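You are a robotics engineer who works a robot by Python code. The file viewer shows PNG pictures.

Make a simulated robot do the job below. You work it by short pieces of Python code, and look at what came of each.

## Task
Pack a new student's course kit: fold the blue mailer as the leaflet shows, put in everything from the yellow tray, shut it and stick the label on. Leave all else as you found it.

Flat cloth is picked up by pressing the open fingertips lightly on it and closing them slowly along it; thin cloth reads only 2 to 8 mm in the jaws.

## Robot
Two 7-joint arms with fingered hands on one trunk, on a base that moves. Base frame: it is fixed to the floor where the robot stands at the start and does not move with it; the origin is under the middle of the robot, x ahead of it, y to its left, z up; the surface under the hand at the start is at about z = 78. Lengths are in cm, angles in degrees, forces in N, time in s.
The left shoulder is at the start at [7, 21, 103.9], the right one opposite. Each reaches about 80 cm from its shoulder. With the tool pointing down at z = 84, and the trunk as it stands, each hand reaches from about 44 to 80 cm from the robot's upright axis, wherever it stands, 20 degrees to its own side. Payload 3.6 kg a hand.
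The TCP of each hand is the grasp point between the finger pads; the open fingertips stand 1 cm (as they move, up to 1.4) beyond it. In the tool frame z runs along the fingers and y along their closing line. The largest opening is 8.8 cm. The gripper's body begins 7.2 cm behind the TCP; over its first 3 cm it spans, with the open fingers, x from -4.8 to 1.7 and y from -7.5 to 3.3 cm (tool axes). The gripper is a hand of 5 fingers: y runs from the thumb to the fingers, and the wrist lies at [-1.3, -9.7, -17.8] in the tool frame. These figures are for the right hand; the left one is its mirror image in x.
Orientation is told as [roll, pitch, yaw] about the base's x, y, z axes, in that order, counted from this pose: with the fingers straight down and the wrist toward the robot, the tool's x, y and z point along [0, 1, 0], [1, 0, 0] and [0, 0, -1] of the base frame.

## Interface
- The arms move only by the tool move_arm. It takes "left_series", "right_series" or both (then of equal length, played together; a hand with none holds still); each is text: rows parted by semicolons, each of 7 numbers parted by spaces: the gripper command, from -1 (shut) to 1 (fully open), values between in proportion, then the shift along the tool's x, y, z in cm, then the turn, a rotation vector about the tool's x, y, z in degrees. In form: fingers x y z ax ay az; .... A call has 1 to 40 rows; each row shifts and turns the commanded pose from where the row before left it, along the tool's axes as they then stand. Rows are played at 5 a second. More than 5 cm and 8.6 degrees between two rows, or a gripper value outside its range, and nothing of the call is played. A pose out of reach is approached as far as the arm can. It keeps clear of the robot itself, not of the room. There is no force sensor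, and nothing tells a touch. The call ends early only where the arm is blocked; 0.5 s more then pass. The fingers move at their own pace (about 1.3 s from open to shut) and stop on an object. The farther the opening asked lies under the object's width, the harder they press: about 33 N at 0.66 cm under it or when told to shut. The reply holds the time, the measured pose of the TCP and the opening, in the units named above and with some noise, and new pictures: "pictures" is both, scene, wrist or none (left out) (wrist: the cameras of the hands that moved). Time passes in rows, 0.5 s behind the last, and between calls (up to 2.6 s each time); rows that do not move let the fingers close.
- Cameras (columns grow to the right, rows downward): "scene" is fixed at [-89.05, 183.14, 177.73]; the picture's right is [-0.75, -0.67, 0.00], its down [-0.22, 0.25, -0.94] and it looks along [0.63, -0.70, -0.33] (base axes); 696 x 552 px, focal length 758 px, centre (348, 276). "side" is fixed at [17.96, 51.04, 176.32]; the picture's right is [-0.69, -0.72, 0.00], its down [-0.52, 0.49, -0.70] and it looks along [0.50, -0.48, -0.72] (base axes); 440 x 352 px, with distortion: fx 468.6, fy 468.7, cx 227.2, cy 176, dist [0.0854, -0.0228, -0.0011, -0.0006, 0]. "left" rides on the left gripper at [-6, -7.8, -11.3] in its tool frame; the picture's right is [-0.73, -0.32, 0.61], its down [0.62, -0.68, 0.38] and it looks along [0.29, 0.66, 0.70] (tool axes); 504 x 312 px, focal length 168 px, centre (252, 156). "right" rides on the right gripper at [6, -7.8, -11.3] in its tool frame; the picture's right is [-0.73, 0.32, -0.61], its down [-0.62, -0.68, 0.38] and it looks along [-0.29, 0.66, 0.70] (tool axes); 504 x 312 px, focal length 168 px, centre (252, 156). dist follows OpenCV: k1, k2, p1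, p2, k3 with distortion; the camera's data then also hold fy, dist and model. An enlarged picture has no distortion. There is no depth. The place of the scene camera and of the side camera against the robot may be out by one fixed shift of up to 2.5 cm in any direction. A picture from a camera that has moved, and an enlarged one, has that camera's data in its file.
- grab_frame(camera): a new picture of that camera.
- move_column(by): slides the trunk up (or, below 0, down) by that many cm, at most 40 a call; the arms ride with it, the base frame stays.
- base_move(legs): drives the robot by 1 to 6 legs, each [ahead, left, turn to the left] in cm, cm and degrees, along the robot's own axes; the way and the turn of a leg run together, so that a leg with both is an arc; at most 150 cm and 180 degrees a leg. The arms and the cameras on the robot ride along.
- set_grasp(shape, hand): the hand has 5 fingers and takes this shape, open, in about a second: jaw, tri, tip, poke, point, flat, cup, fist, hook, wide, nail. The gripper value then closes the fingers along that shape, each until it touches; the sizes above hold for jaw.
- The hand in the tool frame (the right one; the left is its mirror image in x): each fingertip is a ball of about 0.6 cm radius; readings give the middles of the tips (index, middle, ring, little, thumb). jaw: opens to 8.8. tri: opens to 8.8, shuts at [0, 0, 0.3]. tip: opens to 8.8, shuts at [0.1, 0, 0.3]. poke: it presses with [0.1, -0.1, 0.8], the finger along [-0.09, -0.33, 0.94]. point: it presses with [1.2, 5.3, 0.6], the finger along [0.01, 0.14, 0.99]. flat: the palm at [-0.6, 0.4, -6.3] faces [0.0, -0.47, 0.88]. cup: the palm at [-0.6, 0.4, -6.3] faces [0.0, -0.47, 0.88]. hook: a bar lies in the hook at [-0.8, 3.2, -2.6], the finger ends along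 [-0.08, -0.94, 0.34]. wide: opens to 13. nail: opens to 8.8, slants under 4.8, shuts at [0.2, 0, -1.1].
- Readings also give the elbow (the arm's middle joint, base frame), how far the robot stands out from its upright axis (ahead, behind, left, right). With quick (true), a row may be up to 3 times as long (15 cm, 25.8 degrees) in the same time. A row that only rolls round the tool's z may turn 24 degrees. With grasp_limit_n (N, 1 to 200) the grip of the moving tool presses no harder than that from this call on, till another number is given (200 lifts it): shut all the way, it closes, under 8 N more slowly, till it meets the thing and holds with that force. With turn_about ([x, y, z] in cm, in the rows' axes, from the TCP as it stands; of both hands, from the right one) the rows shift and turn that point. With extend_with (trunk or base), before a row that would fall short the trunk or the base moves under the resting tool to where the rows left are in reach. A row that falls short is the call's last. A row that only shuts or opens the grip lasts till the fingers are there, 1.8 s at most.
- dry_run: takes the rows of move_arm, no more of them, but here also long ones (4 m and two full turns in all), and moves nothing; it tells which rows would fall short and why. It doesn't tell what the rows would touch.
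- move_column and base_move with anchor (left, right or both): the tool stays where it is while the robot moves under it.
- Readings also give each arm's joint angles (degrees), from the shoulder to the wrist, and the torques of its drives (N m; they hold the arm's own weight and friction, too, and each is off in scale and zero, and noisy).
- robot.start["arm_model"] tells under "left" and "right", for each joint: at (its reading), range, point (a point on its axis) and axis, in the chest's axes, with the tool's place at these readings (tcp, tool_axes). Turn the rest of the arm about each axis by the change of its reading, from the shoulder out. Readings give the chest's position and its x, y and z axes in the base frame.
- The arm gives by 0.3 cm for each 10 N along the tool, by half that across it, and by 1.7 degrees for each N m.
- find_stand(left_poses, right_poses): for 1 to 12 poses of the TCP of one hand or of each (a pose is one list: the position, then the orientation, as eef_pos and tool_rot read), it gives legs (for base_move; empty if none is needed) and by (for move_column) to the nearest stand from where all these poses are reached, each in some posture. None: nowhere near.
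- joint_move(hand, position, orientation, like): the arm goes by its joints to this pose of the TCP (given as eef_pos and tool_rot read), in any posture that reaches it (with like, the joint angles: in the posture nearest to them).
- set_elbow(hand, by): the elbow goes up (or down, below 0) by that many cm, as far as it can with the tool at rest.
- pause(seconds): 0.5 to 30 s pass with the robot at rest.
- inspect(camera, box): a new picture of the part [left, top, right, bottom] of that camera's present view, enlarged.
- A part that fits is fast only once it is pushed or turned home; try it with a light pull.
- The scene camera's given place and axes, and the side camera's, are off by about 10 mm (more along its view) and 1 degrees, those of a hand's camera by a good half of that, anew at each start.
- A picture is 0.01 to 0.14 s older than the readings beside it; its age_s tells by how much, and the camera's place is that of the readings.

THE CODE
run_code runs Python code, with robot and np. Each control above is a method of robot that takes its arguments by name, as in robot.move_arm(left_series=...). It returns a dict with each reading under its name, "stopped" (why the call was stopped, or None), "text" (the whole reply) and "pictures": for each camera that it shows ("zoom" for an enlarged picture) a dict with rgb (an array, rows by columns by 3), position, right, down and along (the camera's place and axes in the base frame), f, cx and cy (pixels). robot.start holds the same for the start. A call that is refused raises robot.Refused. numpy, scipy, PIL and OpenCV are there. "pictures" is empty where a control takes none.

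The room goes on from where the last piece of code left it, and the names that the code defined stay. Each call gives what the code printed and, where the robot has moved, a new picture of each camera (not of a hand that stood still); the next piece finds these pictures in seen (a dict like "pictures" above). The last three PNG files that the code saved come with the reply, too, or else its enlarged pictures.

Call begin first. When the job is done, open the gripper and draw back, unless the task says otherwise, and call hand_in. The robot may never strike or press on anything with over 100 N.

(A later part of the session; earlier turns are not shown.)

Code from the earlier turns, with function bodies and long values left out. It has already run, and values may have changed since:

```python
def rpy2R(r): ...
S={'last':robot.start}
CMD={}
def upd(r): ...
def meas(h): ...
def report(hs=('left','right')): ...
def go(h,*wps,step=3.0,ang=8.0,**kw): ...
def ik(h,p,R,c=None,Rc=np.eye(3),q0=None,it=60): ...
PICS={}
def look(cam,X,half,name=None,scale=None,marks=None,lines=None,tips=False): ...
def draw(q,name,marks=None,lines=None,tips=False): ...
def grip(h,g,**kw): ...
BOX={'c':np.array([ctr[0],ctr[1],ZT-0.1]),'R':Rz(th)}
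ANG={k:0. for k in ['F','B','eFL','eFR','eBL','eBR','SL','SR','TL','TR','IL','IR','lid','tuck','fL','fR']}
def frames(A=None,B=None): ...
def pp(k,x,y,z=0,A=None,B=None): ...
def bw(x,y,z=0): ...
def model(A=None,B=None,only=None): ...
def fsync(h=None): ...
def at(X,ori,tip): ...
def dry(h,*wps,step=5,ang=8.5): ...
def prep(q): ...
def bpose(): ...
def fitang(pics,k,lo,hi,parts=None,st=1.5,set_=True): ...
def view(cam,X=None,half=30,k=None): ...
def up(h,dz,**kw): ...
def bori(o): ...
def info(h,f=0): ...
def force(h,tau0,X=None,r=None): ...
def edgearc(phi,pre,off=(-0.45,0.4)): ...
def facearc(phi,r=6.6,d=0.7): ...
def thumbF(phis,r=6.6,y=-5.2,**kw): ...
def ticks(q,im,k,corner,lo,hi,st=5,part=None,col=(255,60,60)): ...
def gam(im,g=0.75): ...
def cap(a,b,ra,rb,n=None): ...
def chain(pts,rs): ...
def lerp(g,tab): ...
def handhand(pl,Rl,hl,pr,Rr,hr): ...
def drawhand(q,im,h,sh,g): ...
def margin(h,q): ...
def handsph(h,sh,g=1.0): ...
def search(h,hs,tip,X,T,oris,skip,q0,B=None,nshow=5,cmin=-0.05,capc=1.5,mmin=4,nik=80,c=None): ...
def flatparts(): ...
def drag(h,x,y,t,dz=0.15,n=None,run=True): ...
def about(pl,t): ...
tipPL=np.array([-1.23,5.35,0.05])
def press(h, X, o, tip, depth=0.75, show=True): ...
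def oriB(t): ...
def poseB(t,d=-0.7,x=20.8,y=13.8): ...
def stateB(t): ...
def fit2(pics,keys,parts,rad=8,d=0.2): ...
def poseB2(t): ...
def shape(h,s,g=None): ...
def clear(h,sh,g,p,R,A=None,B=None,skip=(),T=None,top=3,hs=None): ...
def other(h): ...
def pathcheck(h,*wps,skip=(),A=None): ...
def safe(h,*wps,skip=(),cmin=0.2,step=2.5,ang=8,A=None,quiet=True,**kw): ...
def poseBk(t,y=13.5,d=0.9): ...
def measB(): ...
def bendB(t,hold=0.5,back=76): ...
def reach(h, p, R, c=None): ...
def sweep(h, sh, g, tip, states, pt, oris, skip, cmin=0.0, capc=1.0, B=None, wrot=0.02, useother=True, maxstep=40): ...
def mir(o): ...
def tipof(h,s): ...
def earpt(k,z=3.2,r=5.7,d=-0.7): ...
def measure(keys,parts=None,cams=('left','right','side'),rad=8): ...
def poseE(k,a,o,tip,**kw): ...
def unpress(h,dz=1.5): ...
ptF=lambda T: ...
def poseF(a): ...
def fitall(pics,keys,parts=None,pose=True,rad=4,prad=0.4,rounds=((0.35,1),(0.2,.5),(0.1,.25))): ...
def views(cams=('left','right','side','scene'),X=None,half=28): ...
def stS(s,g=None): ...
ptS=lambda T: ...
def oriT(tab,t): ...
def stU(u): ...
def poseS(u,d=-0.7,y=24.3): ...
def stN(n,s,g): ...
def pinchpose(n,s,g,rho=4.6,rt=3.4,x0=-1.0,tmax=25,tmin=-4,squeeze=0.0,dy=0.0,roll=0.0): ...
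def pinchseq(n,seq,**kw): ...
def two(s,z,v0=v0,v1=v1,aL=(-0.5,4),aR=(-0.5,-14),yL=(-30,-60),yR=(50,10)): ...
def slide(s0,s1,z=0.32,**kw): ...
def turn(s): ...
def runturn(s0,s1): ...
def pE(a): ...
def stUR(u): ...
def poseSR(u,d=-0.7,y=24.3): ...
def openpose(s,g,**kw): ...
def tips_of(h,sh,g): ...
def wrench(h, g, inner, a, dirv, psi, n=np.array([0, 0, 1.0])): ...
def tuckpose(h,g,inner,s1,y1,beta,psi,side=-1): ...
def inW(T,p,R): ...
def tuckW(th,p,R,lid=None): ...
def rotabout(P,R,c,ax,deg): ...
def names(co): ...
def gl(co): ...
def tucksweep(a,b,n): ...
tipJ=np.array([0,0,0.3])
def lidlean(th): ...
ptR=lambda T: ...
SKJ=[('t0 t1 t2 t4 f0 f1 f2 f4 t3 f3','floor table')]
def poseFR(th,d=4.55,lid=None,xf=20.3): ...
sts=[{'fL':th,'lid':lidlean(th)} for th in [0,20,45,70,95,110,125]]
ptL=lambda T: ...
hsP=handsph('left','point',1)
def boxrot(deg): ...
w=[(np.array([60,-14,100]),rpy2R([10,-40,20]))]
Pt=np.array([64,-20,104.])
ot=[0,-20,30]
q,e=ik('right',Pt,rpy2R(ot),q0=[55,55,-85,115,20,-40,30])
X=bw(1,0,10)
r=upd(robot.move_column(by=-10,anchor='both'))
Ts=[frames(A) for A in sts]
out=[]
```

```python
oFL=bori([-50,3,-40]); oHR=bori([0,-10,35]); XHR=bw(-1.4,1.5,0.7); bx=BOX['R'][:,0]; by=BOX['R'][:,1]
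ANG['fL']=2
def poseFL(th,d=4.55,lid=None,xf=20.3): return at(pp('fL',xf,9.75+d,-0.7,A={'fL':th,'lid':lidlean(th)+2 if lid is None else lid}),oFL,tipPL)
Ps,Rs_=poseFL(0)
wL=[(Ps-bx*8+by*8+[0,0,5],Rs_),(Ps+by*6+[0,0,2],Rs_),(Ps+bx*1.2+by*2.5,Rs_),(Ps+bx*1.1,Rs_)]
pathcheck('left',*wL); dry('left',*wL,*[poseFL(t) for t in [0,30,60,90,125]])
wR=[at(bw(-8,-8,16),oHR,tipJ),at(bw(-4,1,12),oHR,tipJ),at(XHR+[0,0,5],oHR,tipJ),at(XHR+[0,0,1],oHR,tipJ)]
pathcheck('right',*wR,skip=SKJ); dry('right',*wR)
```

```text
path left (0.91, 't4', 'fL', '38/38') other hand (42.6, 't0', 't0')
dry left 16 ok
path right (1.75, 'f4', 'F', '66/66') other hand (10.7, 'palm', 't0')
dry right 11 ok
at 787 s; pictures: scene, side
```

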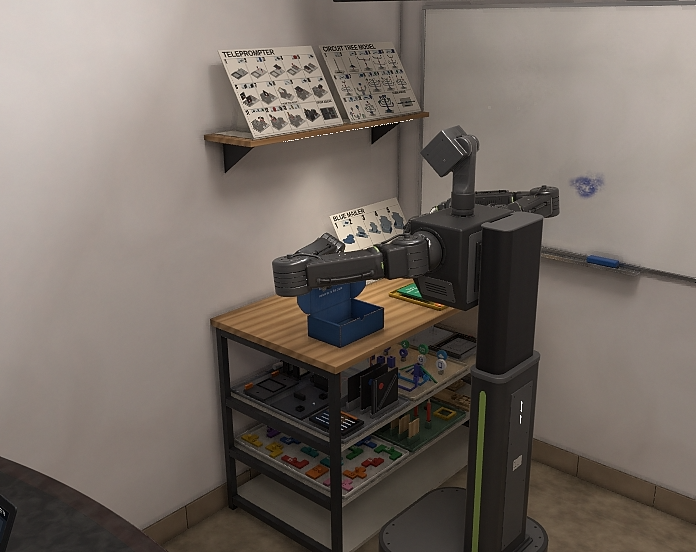

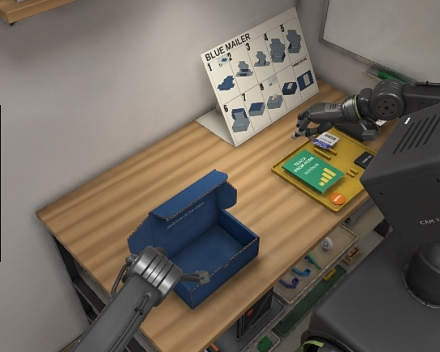

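```python
go('left',*wL,quiet=True,step=2.5); go('right',*wR,quiet=True,step=2.5); report(('left','right'))
X=bw(5,11,13); look('side',X,14,'a',lines=model(),tips=True); look('left',X,14,'b',lines=model(),tips=True)
```

```text
left pos [73.17 27.51 90.73] rpy [-50.3   2.7 -40.2] w 0.02 err [-0.03  0.02 -0.06] aerr 0.4 q [68, 38, -83, 56, 140, -64, -27]
right pos [66.76 10.52 80.44] rpy [ -0.1 -10.   34.6] w 1.57 err [ 0.24 -0.05  0.17] aerr 0.3 q [42, 33, -73, 103, 20, -48, 42]
at 801 s; pictures: scene, right, left, side, a.png, b.png
```

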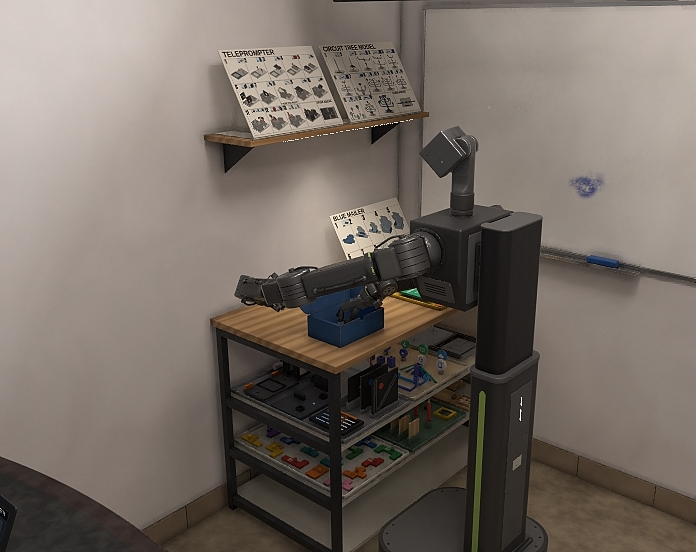

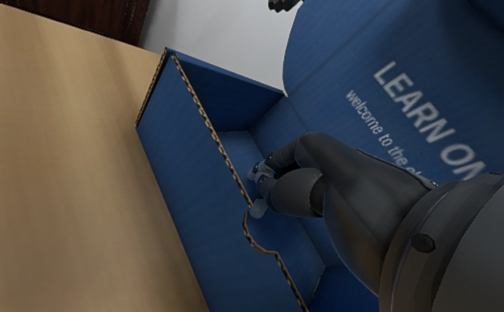

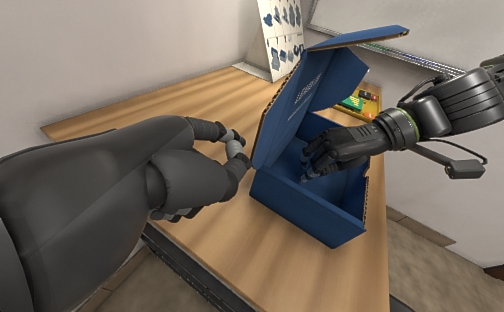

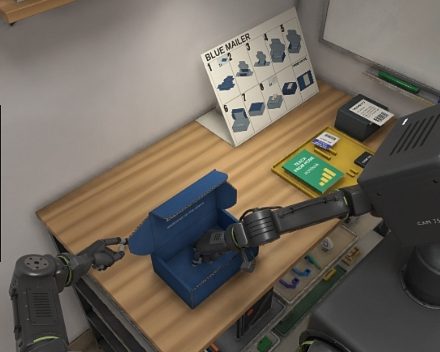

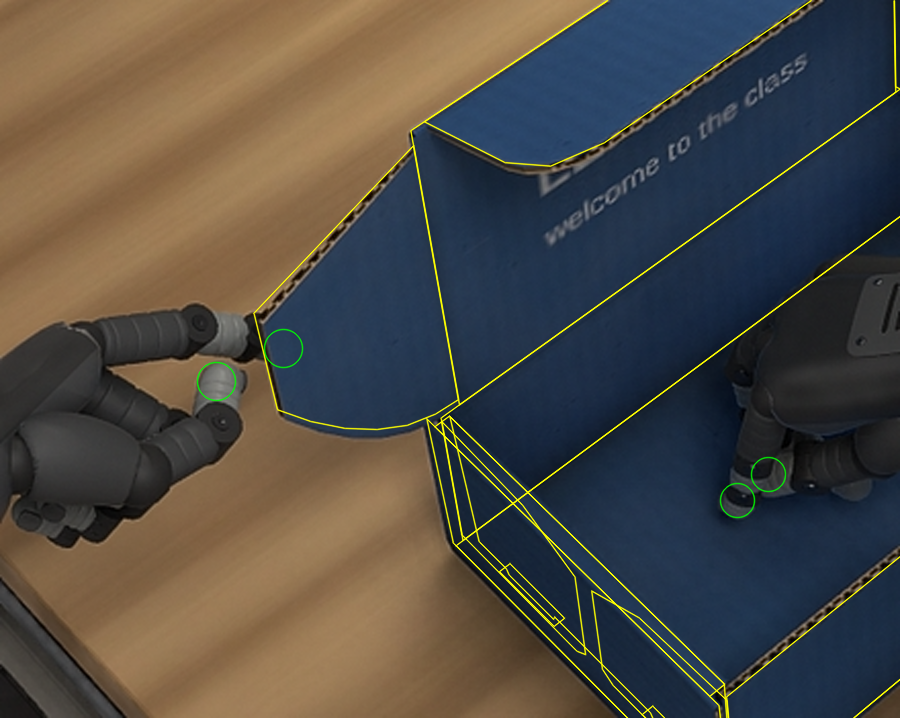

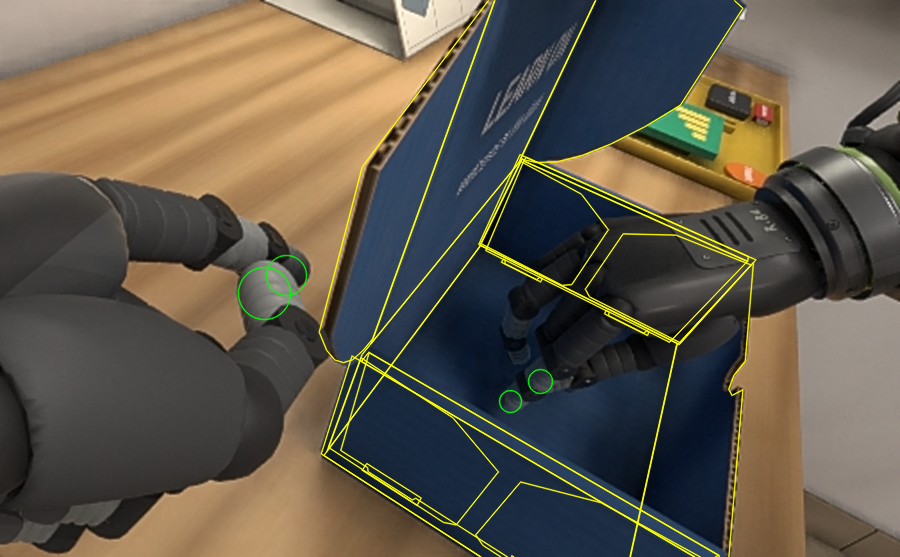

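```python
print(S['last']['right_fingertips'])
go('right',wR[2],wR[1],at(bw(-7,-3,15),oHR,tipJ),quiet=True)
print(clear('right','jaw',1,*CMD['right']))
grip('right',1); upd(robot.pause(seconds=1)); print(S['last']['right_fingertips'],S['last']['right_shape'])
go('right',(None,None,-1,8),quiet=True); upd(robot.pause(seconds=0.6)); print(S['last']['right_fingertips'],S['last']['right_gripper_width'])
look('side',meas('right')[0],9,'a',tips=True)
```

```text
[[0.52, 2.72, 0.67], [-0.75, -0.92, -0.31], [-2.3, 1.92, 0.06], [-3.61, 2.05, -1.03], [0.22, 1.91, -0.9]]
[(3.89, 'f3', 'tuck'), (6.64, 'f3', 'fR'), (7.35, 't4', 'F')]
[[0.52, 4.74, 0.29], [-0.94, 4.93, 0.29], [-2.33, 4.97, 0.09], [-3.62, 4.72, -1.64], [0.02, -5.01, 0.08]] jaw
[[0.55, 0.02, 0.18], [-0.86, 0.33, 0.27], [-2.26, 0.25, 0.1], [-3.42, 0.38, -1.04], [-0.17, 0.78, -0.22]] 0.01
at 818 s; pictures: scene, right, side, a.png
```

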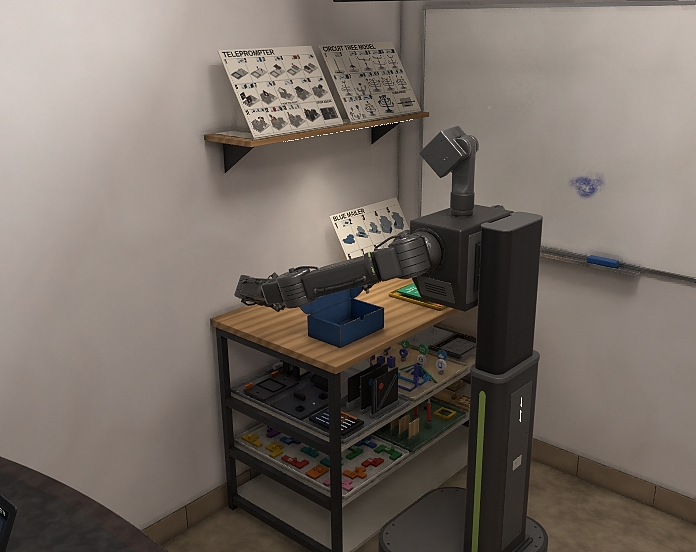

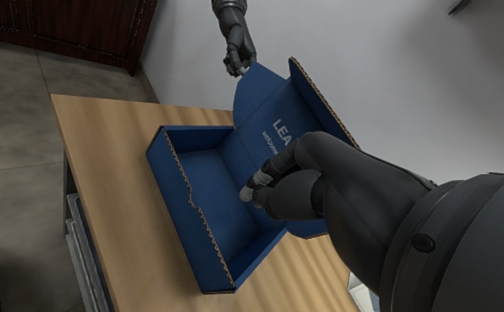

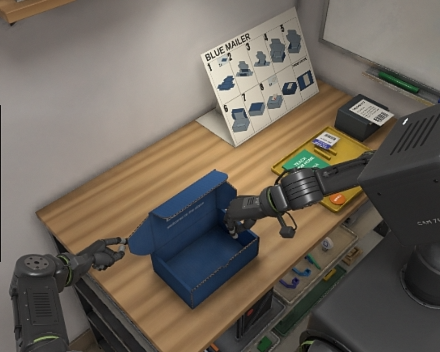

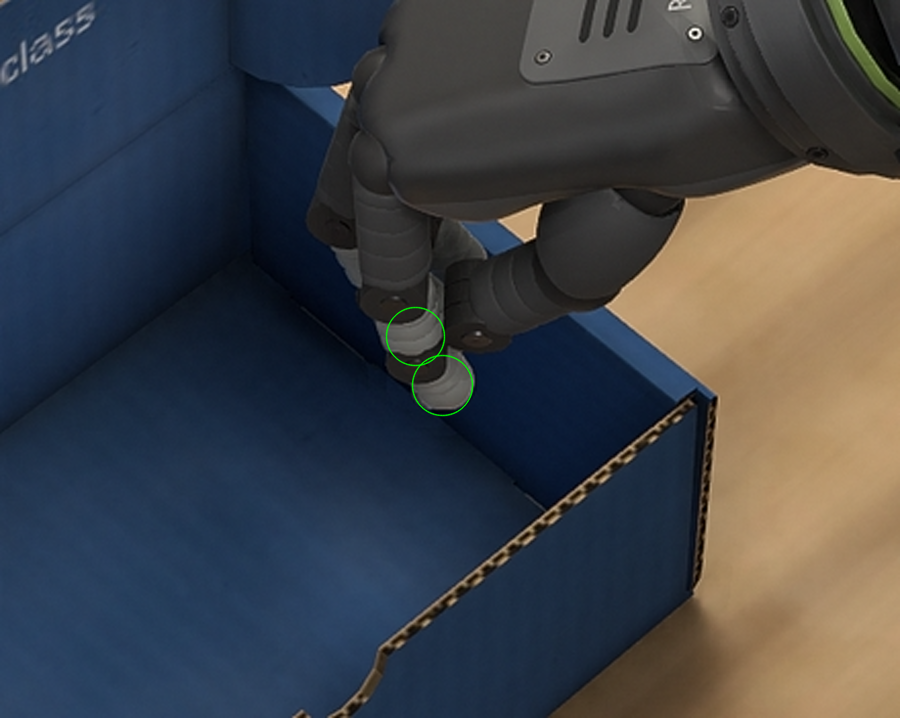

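```python
go('right',*wR[1:],quiet=True,step=2.5)
tau0=np.array(S['last']['right_joint torques'])
press('right',XHR+[0,0,0.05],oHR,tipJ,depth=0.75); print(force('right',tau0).round(1))
go('left',*[poseFL(th) for th in np.arange(0,91,10)],quiet=True)
info('left');info('right')
A={'fL':86,'lid':7}
X=bw(4,9,13); look('side',X,14,'a',lines=model(A=A),tips=True); look('left',X,14,'b',lines=model(A=A),tips=True); look('right',X,14,'c',lines=model(A=A),tips=True)
```

```text
right err [0.13 0.21 0.47] tip [-1.59  2.16  0.6 ] [0.55, 0.02, 0.18] tau [6.14, 2.46, 0.83, -0.38, 0.71, -0.65, -0.06]
[ -2.6  -0.3 -10. ]
left err [-0.03  0.1   0.08] tip [ 1.56 10.75 12.8 ] [-1.24, 4.87, 0.25] tau [13.12, 0.33, 5.75, 0.68, 0.85, -0.1, 0.0]
right err [0.15 0.22 0.47] tip [-1.57  2.17  0.6 ] [0.55, 0.02, 0.18] tau [6.69, 1.99, 1.09, 0.01, 0.63, -0.49, -0.03]
at 826 s; pictures: scene, right, left, side, a.png, b.png, c.png
```

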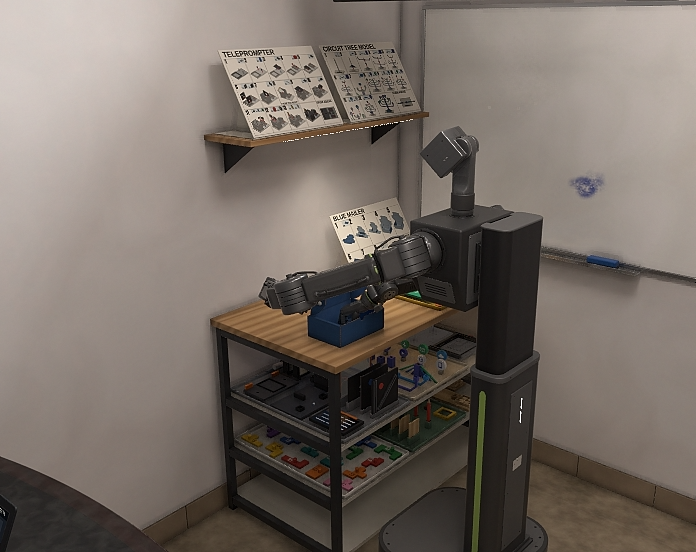

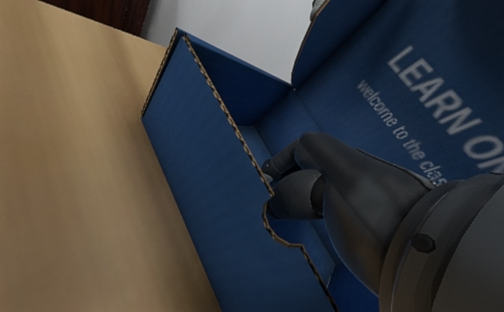

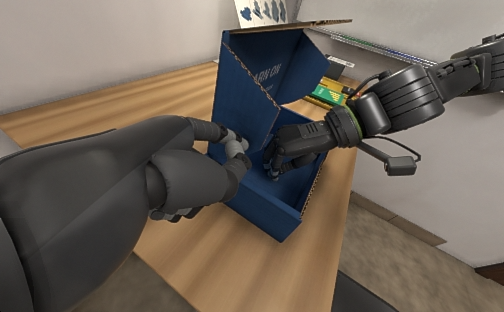

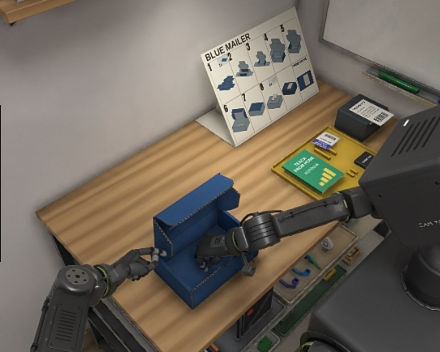

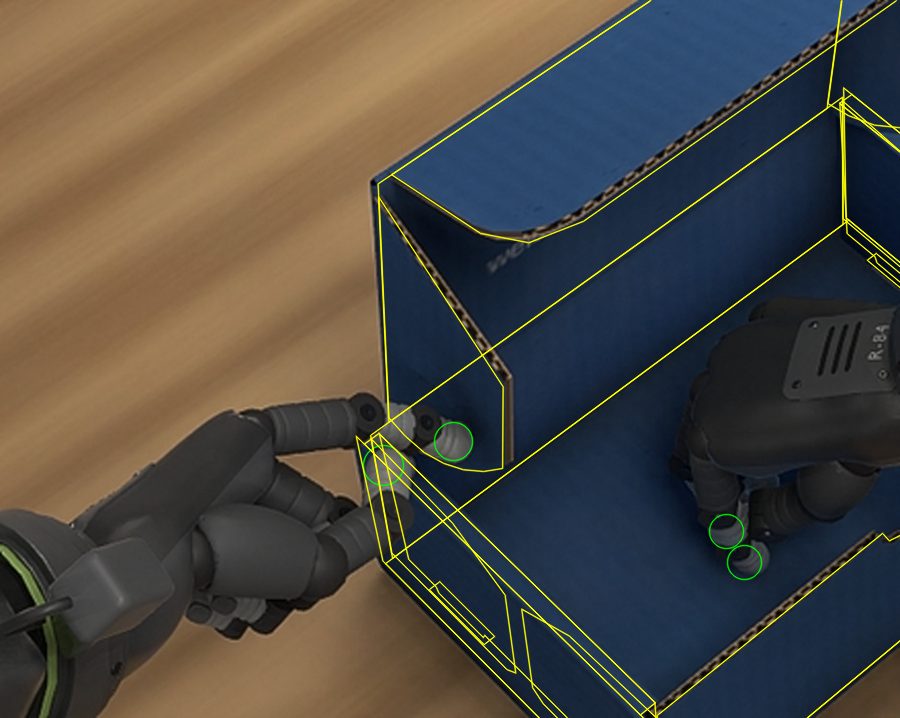

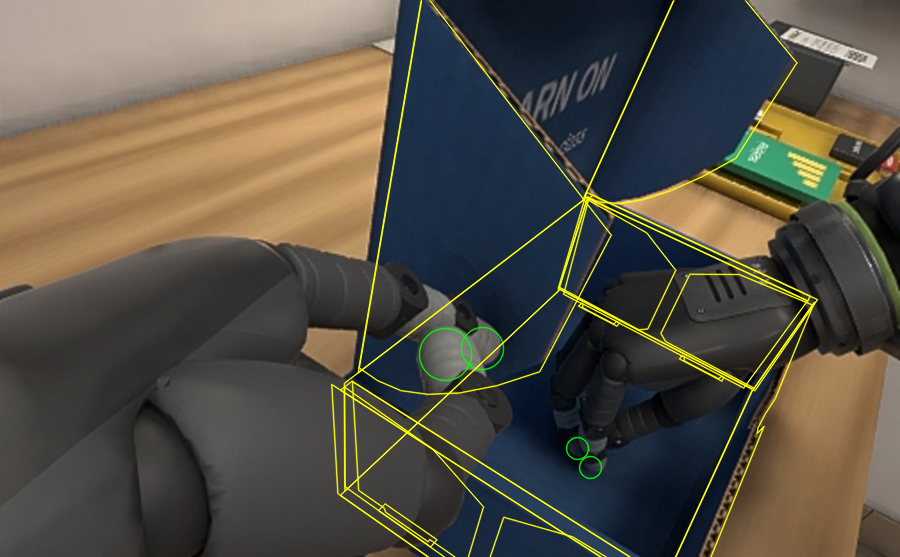

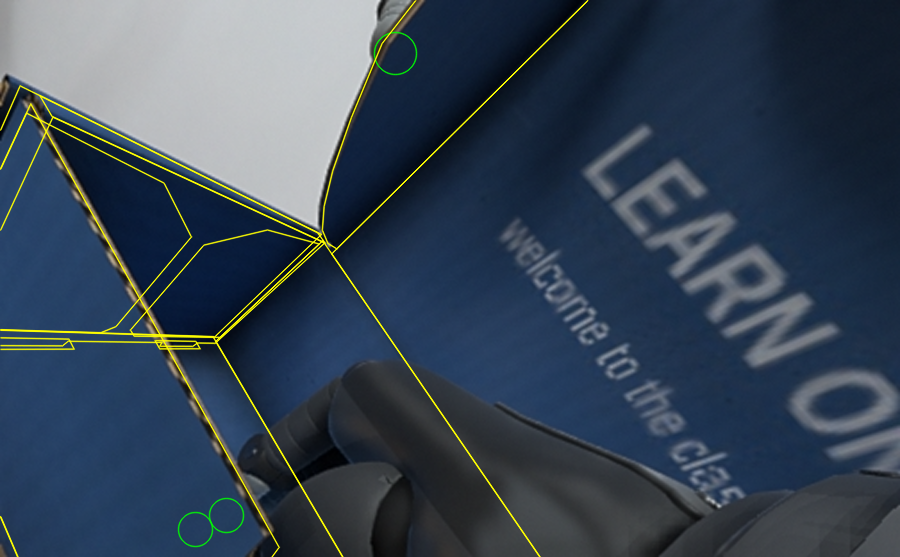

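```python
go('left',*[poseFL(th,d=d,lid=l) for th,d,l in [(98,4.4,1),(106,4.3,0),(114,4.2,-1),(122,4.15,-2),(127,4.1,-3)]],quiet=True)
info('left'); upd(robot.pause(seconds=0.5))
look('side',bw(4,9,13),14,'c',lines=model(A={'fL':123,'lid':-2}),tips=True)
go('left',*[poseFL(th,d=4.3,lid=-2) for th in [115,100,85,70]],quiet=True)
unpress('right')
go('left',(CMD['left'][0]+by*7-bx*3,None),quiet=True)
X=bw(3,2,13); look('side',X,20,'a'); look('left',X,22,'b')
ANG.update(fL=82,lid=-1)
fitall([PICS[k] for k in 'ab'],['lid','fL'],parts=['floor','F','B','SR','SL','lid','tuck','fR','fL'],rad=4,prad=0.15)
for k in 'ab': draw(PICS[k],k+'.png',None,model(),True)
```

```text
left err [-0.05  0.13 -0.07] tip [ 3.49  8.   13.28] [-1.24, 5.33, 0.01] tau [13.82, 0.1, 6.26, -0.25, 0.76, 0.51, 0.07]
pose [68.23  9.09 -0.07] {'lid': -1.0, 'fL': 83.5}
at 832 s; pictures: scene, right, left, side, c.png, a.png, b.png
```

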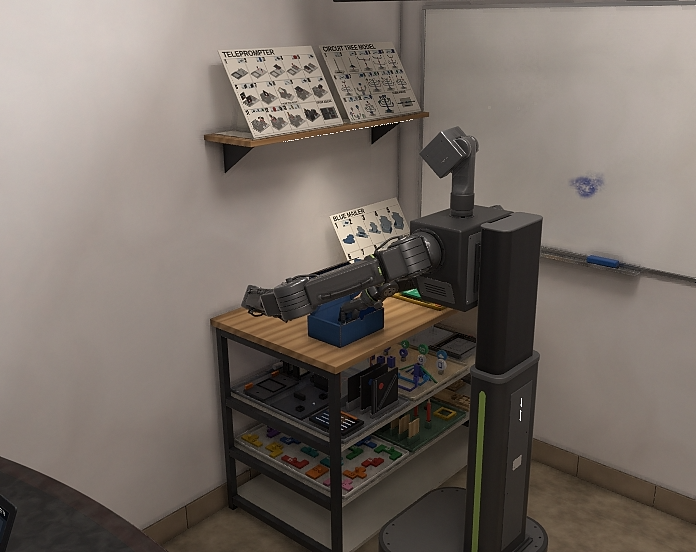

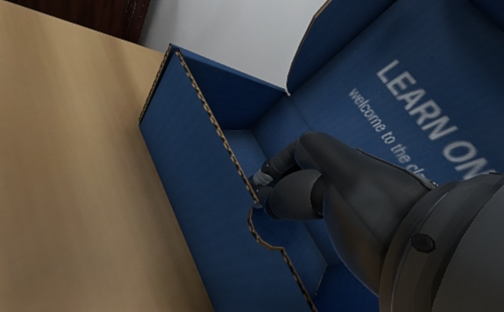

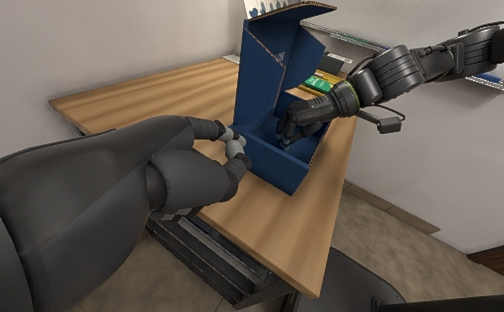

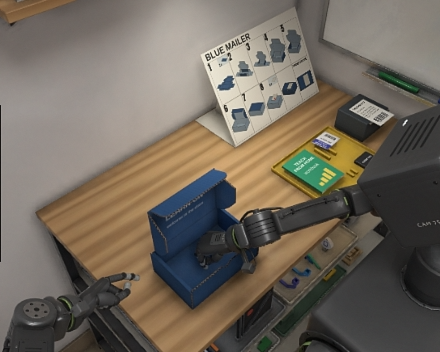

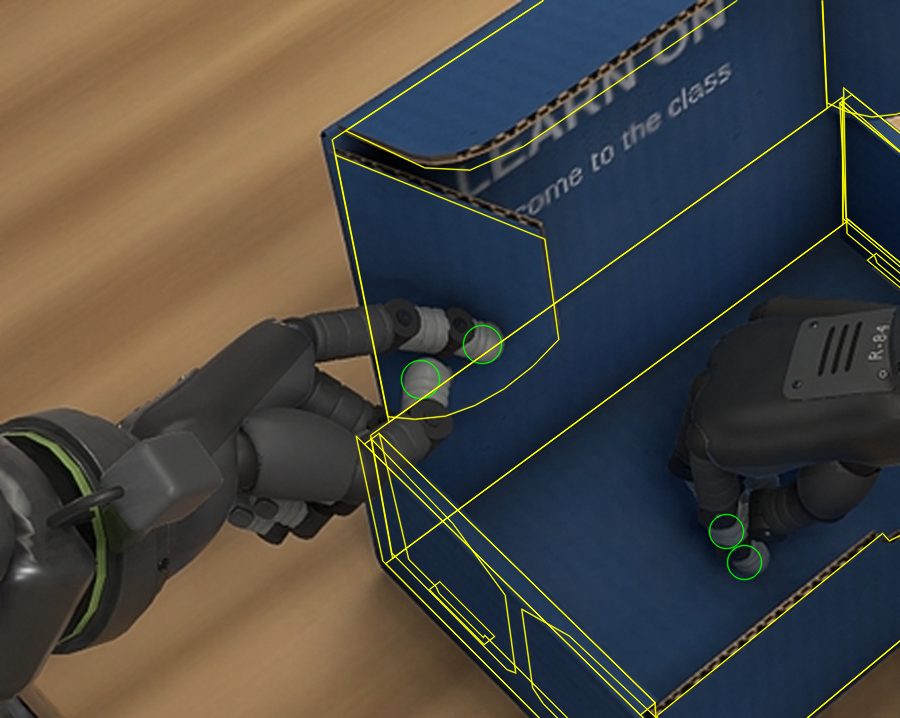

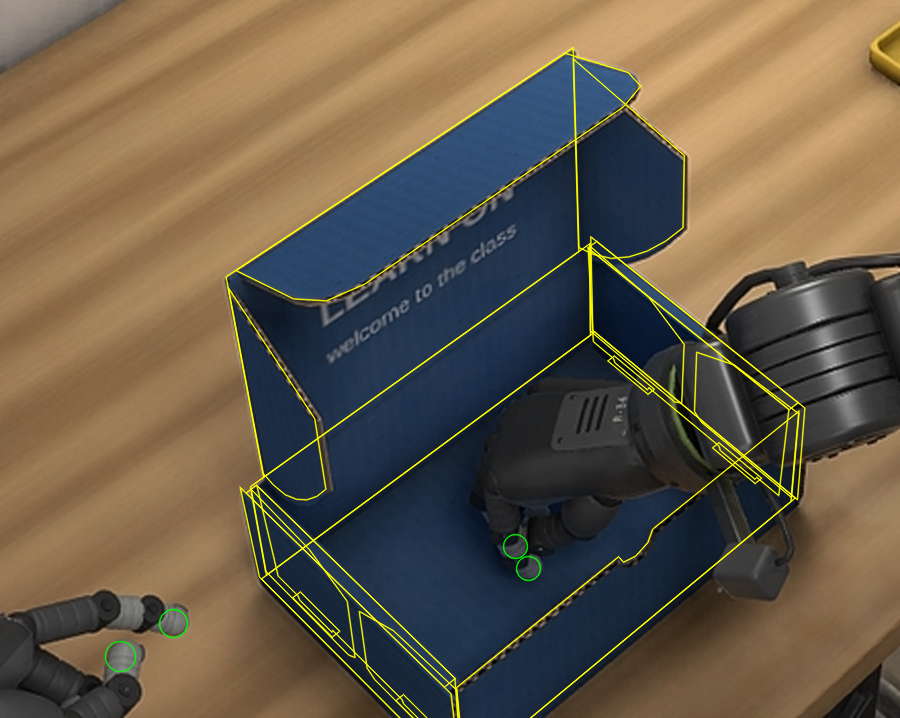

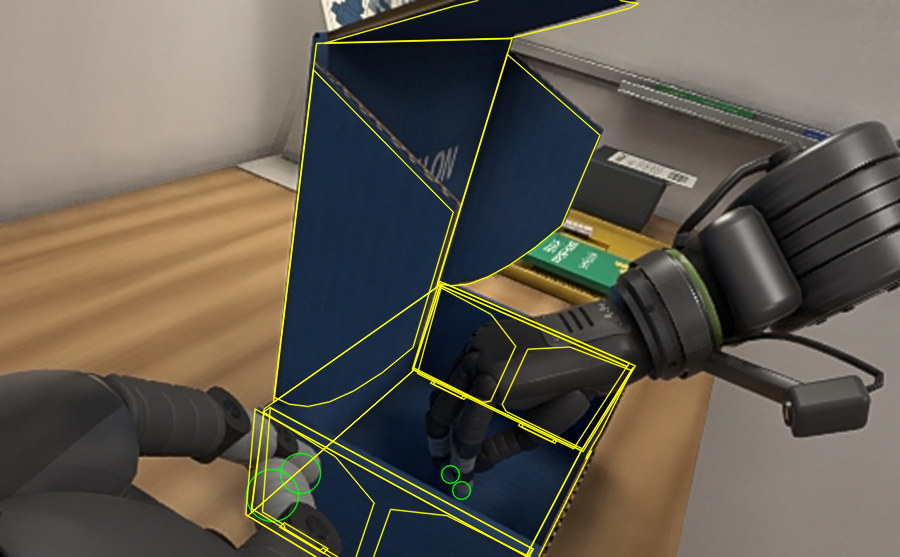

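```python
ANG['fL']=84.5
safe('right',wR[2],wR[1],at(bw(-8,-8,16),oHR,tipJ),(np.array([62,-14,100.]),rpy2R([0,-10,35]),1),skip=SKJ)
wLp=[(CMD['left'][0]+[-4,3,8],None),(np.array([52,38,102.]),rpy2R([0,0,-40]))]
safe('left',*wLp)
print(S['last']['stands out'],S['last']['right_elbow'],S['last']['left_elbow'])
r=upd(robot.base_move(legs=[[0,-15,0]])); print(r['stopped'],r['robot x, y, heading'],r['stands out']); fsync(); report(('left','right'))
```

```text
path right (1.7, 'f4', 'F', '1/56') other hand (14.6, 'palm', 't0')
dry right 10 ok
path left (8.06, 't0', 'fL', '1/28') other hand (38.7, 't0', 't0')
dry left 8 ok
[51.9, 26.7, 58.5, 58.2] [28.16, -39.23, 117.73] [23.06, 64.37, 119.81]
None [16.36, -2.52, 0.0] [51.9, 26.7, 58.6, 58.1]
left pos [ 52.11  22.82 101.92] rpy [ -0.4  -0.3 -40.2] w 8.07 err [ 0. -0.  0.] aerr 0.0 q [78, 97, -77, 143, 87, -52, 8]
right pos [ 61.78 -29.09  99.85] rpy [  0.1 -10.1  35. ] w 8.79 err [ 0.  0. -0.] aerr 0.0 q [53, 86, -58, 127, 79, -40, 8]
at 844 s; pictures: scene, right, left, side
```

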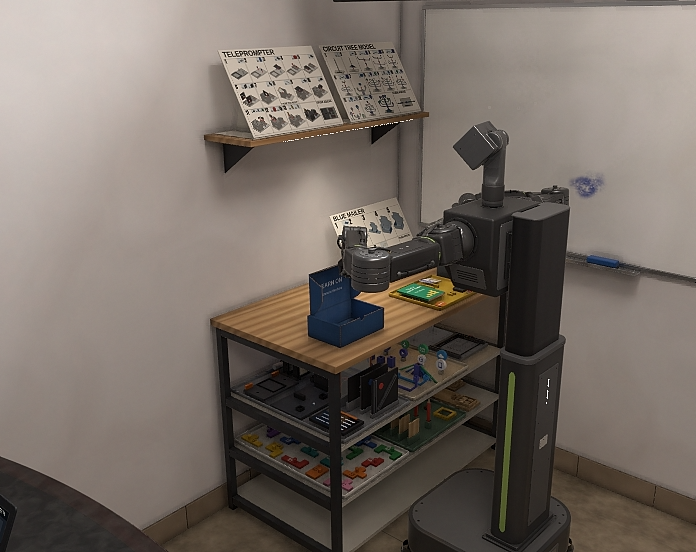

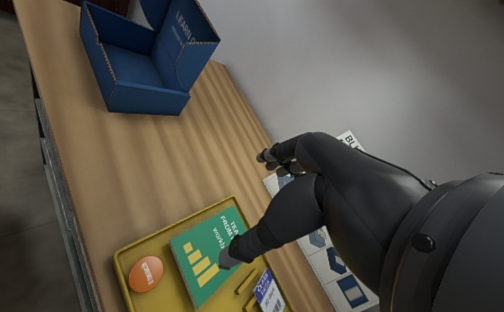

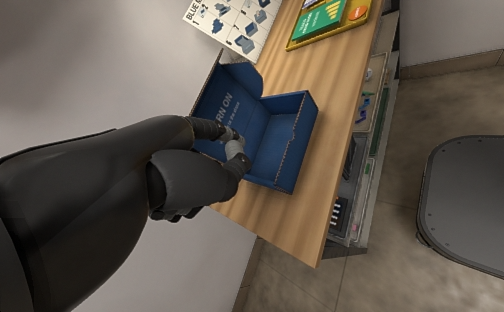

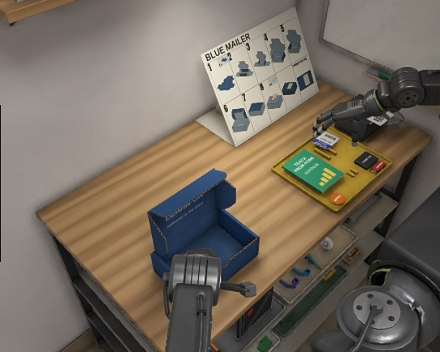

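```python
look('right',np.array([66,-33,80]),15,'t1',scale=2.2)
safe('right',(np.array([68,-46,96.]),rpy2R([0,-5,10])))
upd(robot.pause(seconds=0.5))
look('right',np.array([65,-45,80]),20,'t2',scale=2.2)
look('right',np.array([60,-48,80]),9,'t3',scale=2.2)
print(PICS['t2']['position'],S['last']['stands out'])
```

```text
path right (11.9, 't4', 'disp', '27/27') other hand (45.0, 't0', 't0')
dry right 4 ok
[ 58.33 -40.91 107.5 ] [58.0, 26.7, 58.5, 57.3]
at 847 s; pictures: scene, right, side, t1.png, t2.png, t3.png
```

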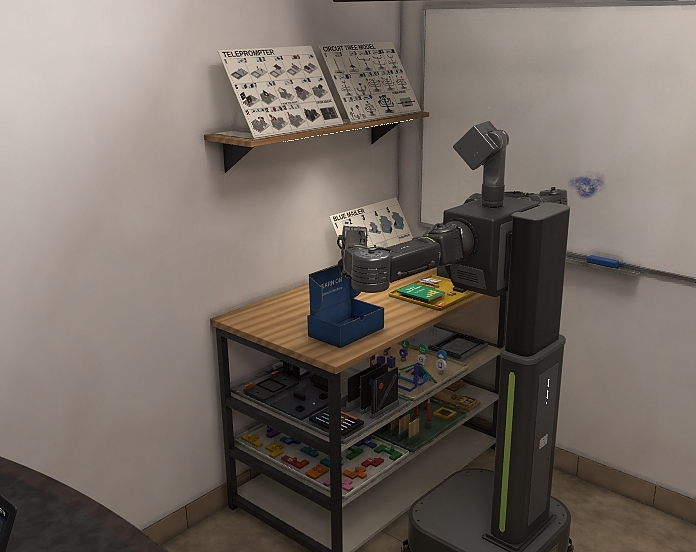

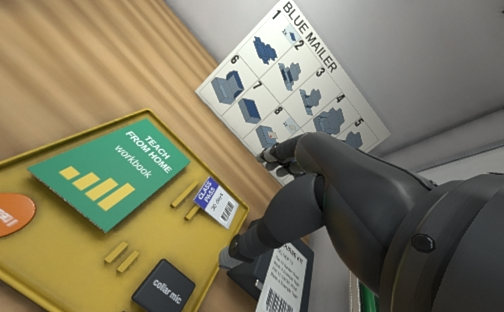

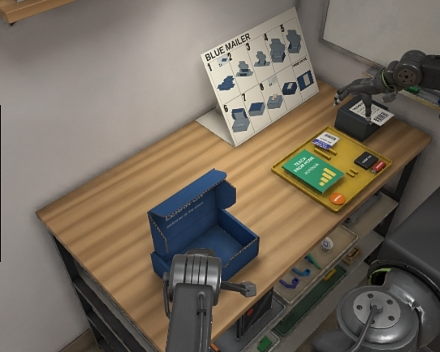

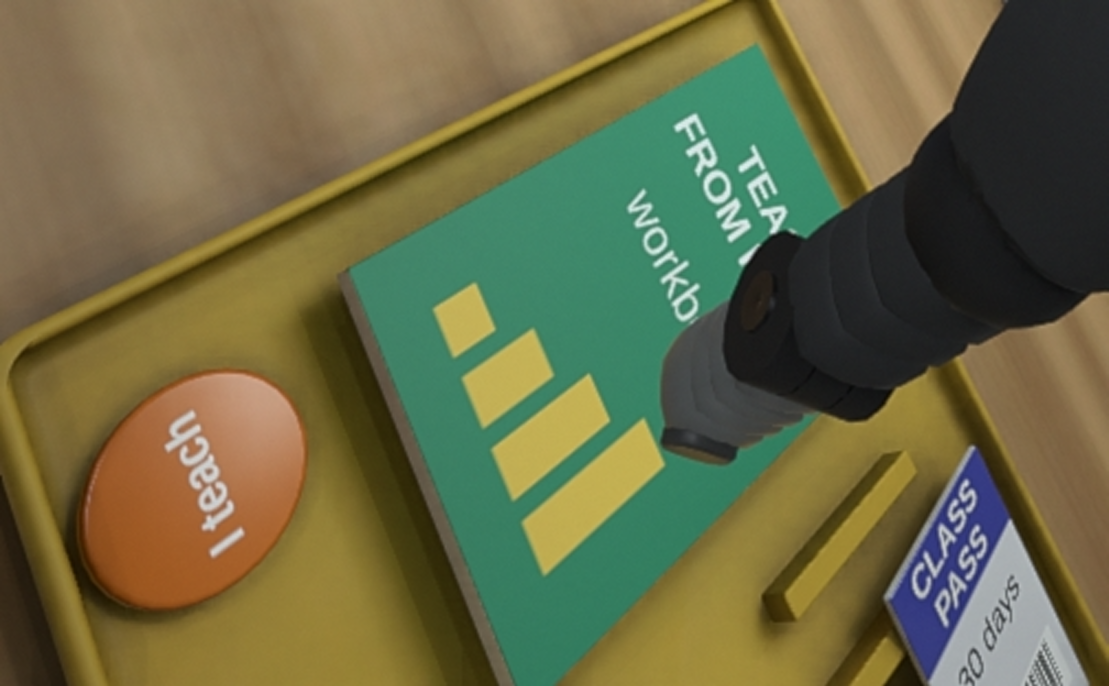

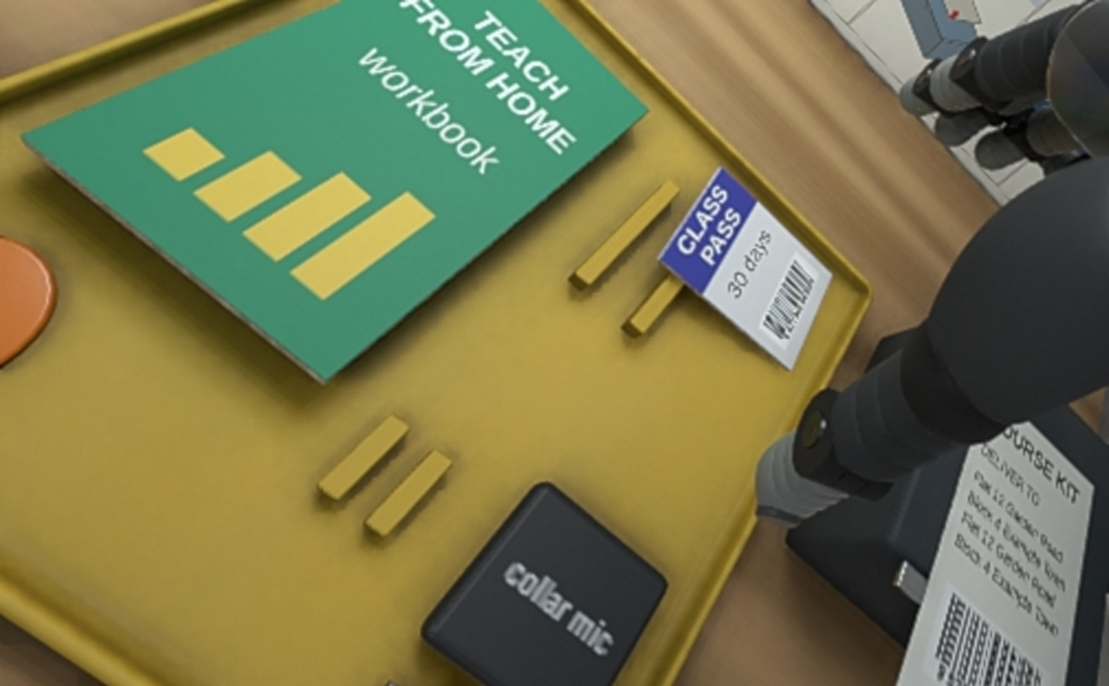

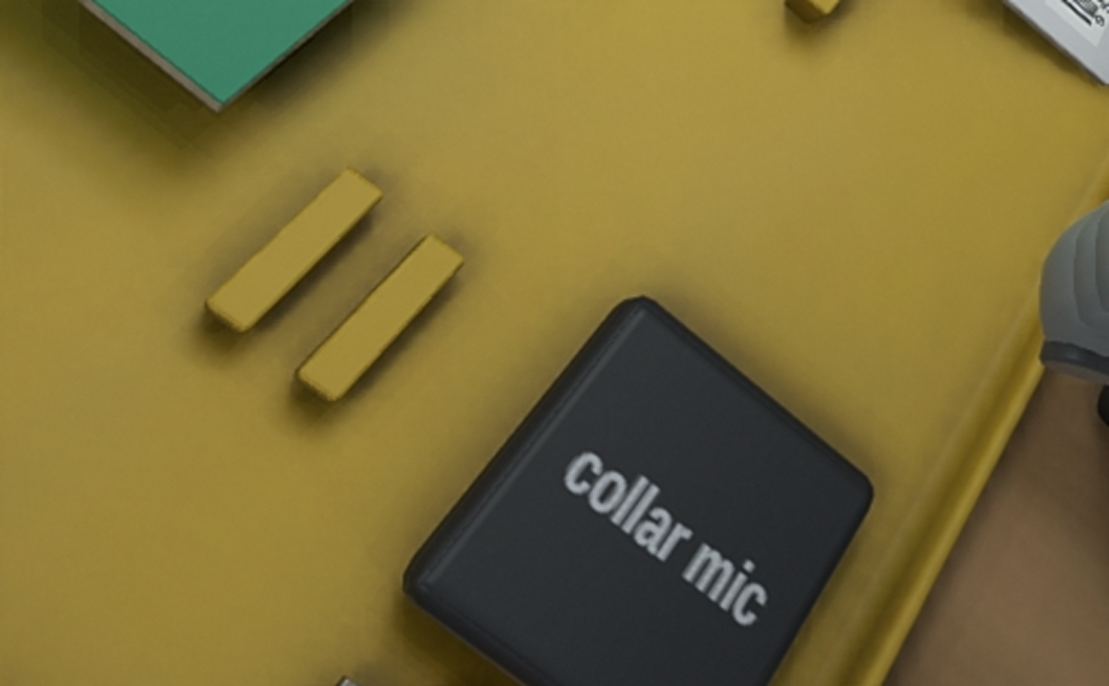

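```python
look('side',np.array([60,-49,79.5]),8,'s1',scale=2.4)
look('side',np.array([75,-46,79.5]),8,'s2',scale=2.4)
safe('right',(np.array([60,-54,95.]),rpy2R([0,0,10])))
upd(robot.pause(seconds=0.5))
look('right',np.array([60,-49,79.5]),10,'t4',scale=2.2)
print(PICS['t4']['position'],S['last']['stands out'])
```

```text
path right (8.11, 't1', 'disp', '17/17') other hand (58.6, 'cam', 't0')
dry right 3 ok
[ 51.48 -48.77 107.14] [50.2, 26.7, 58.5, 59.7]
at 849 s; pictures: scene, right, side, s1.png, s2.png, t4.png
```

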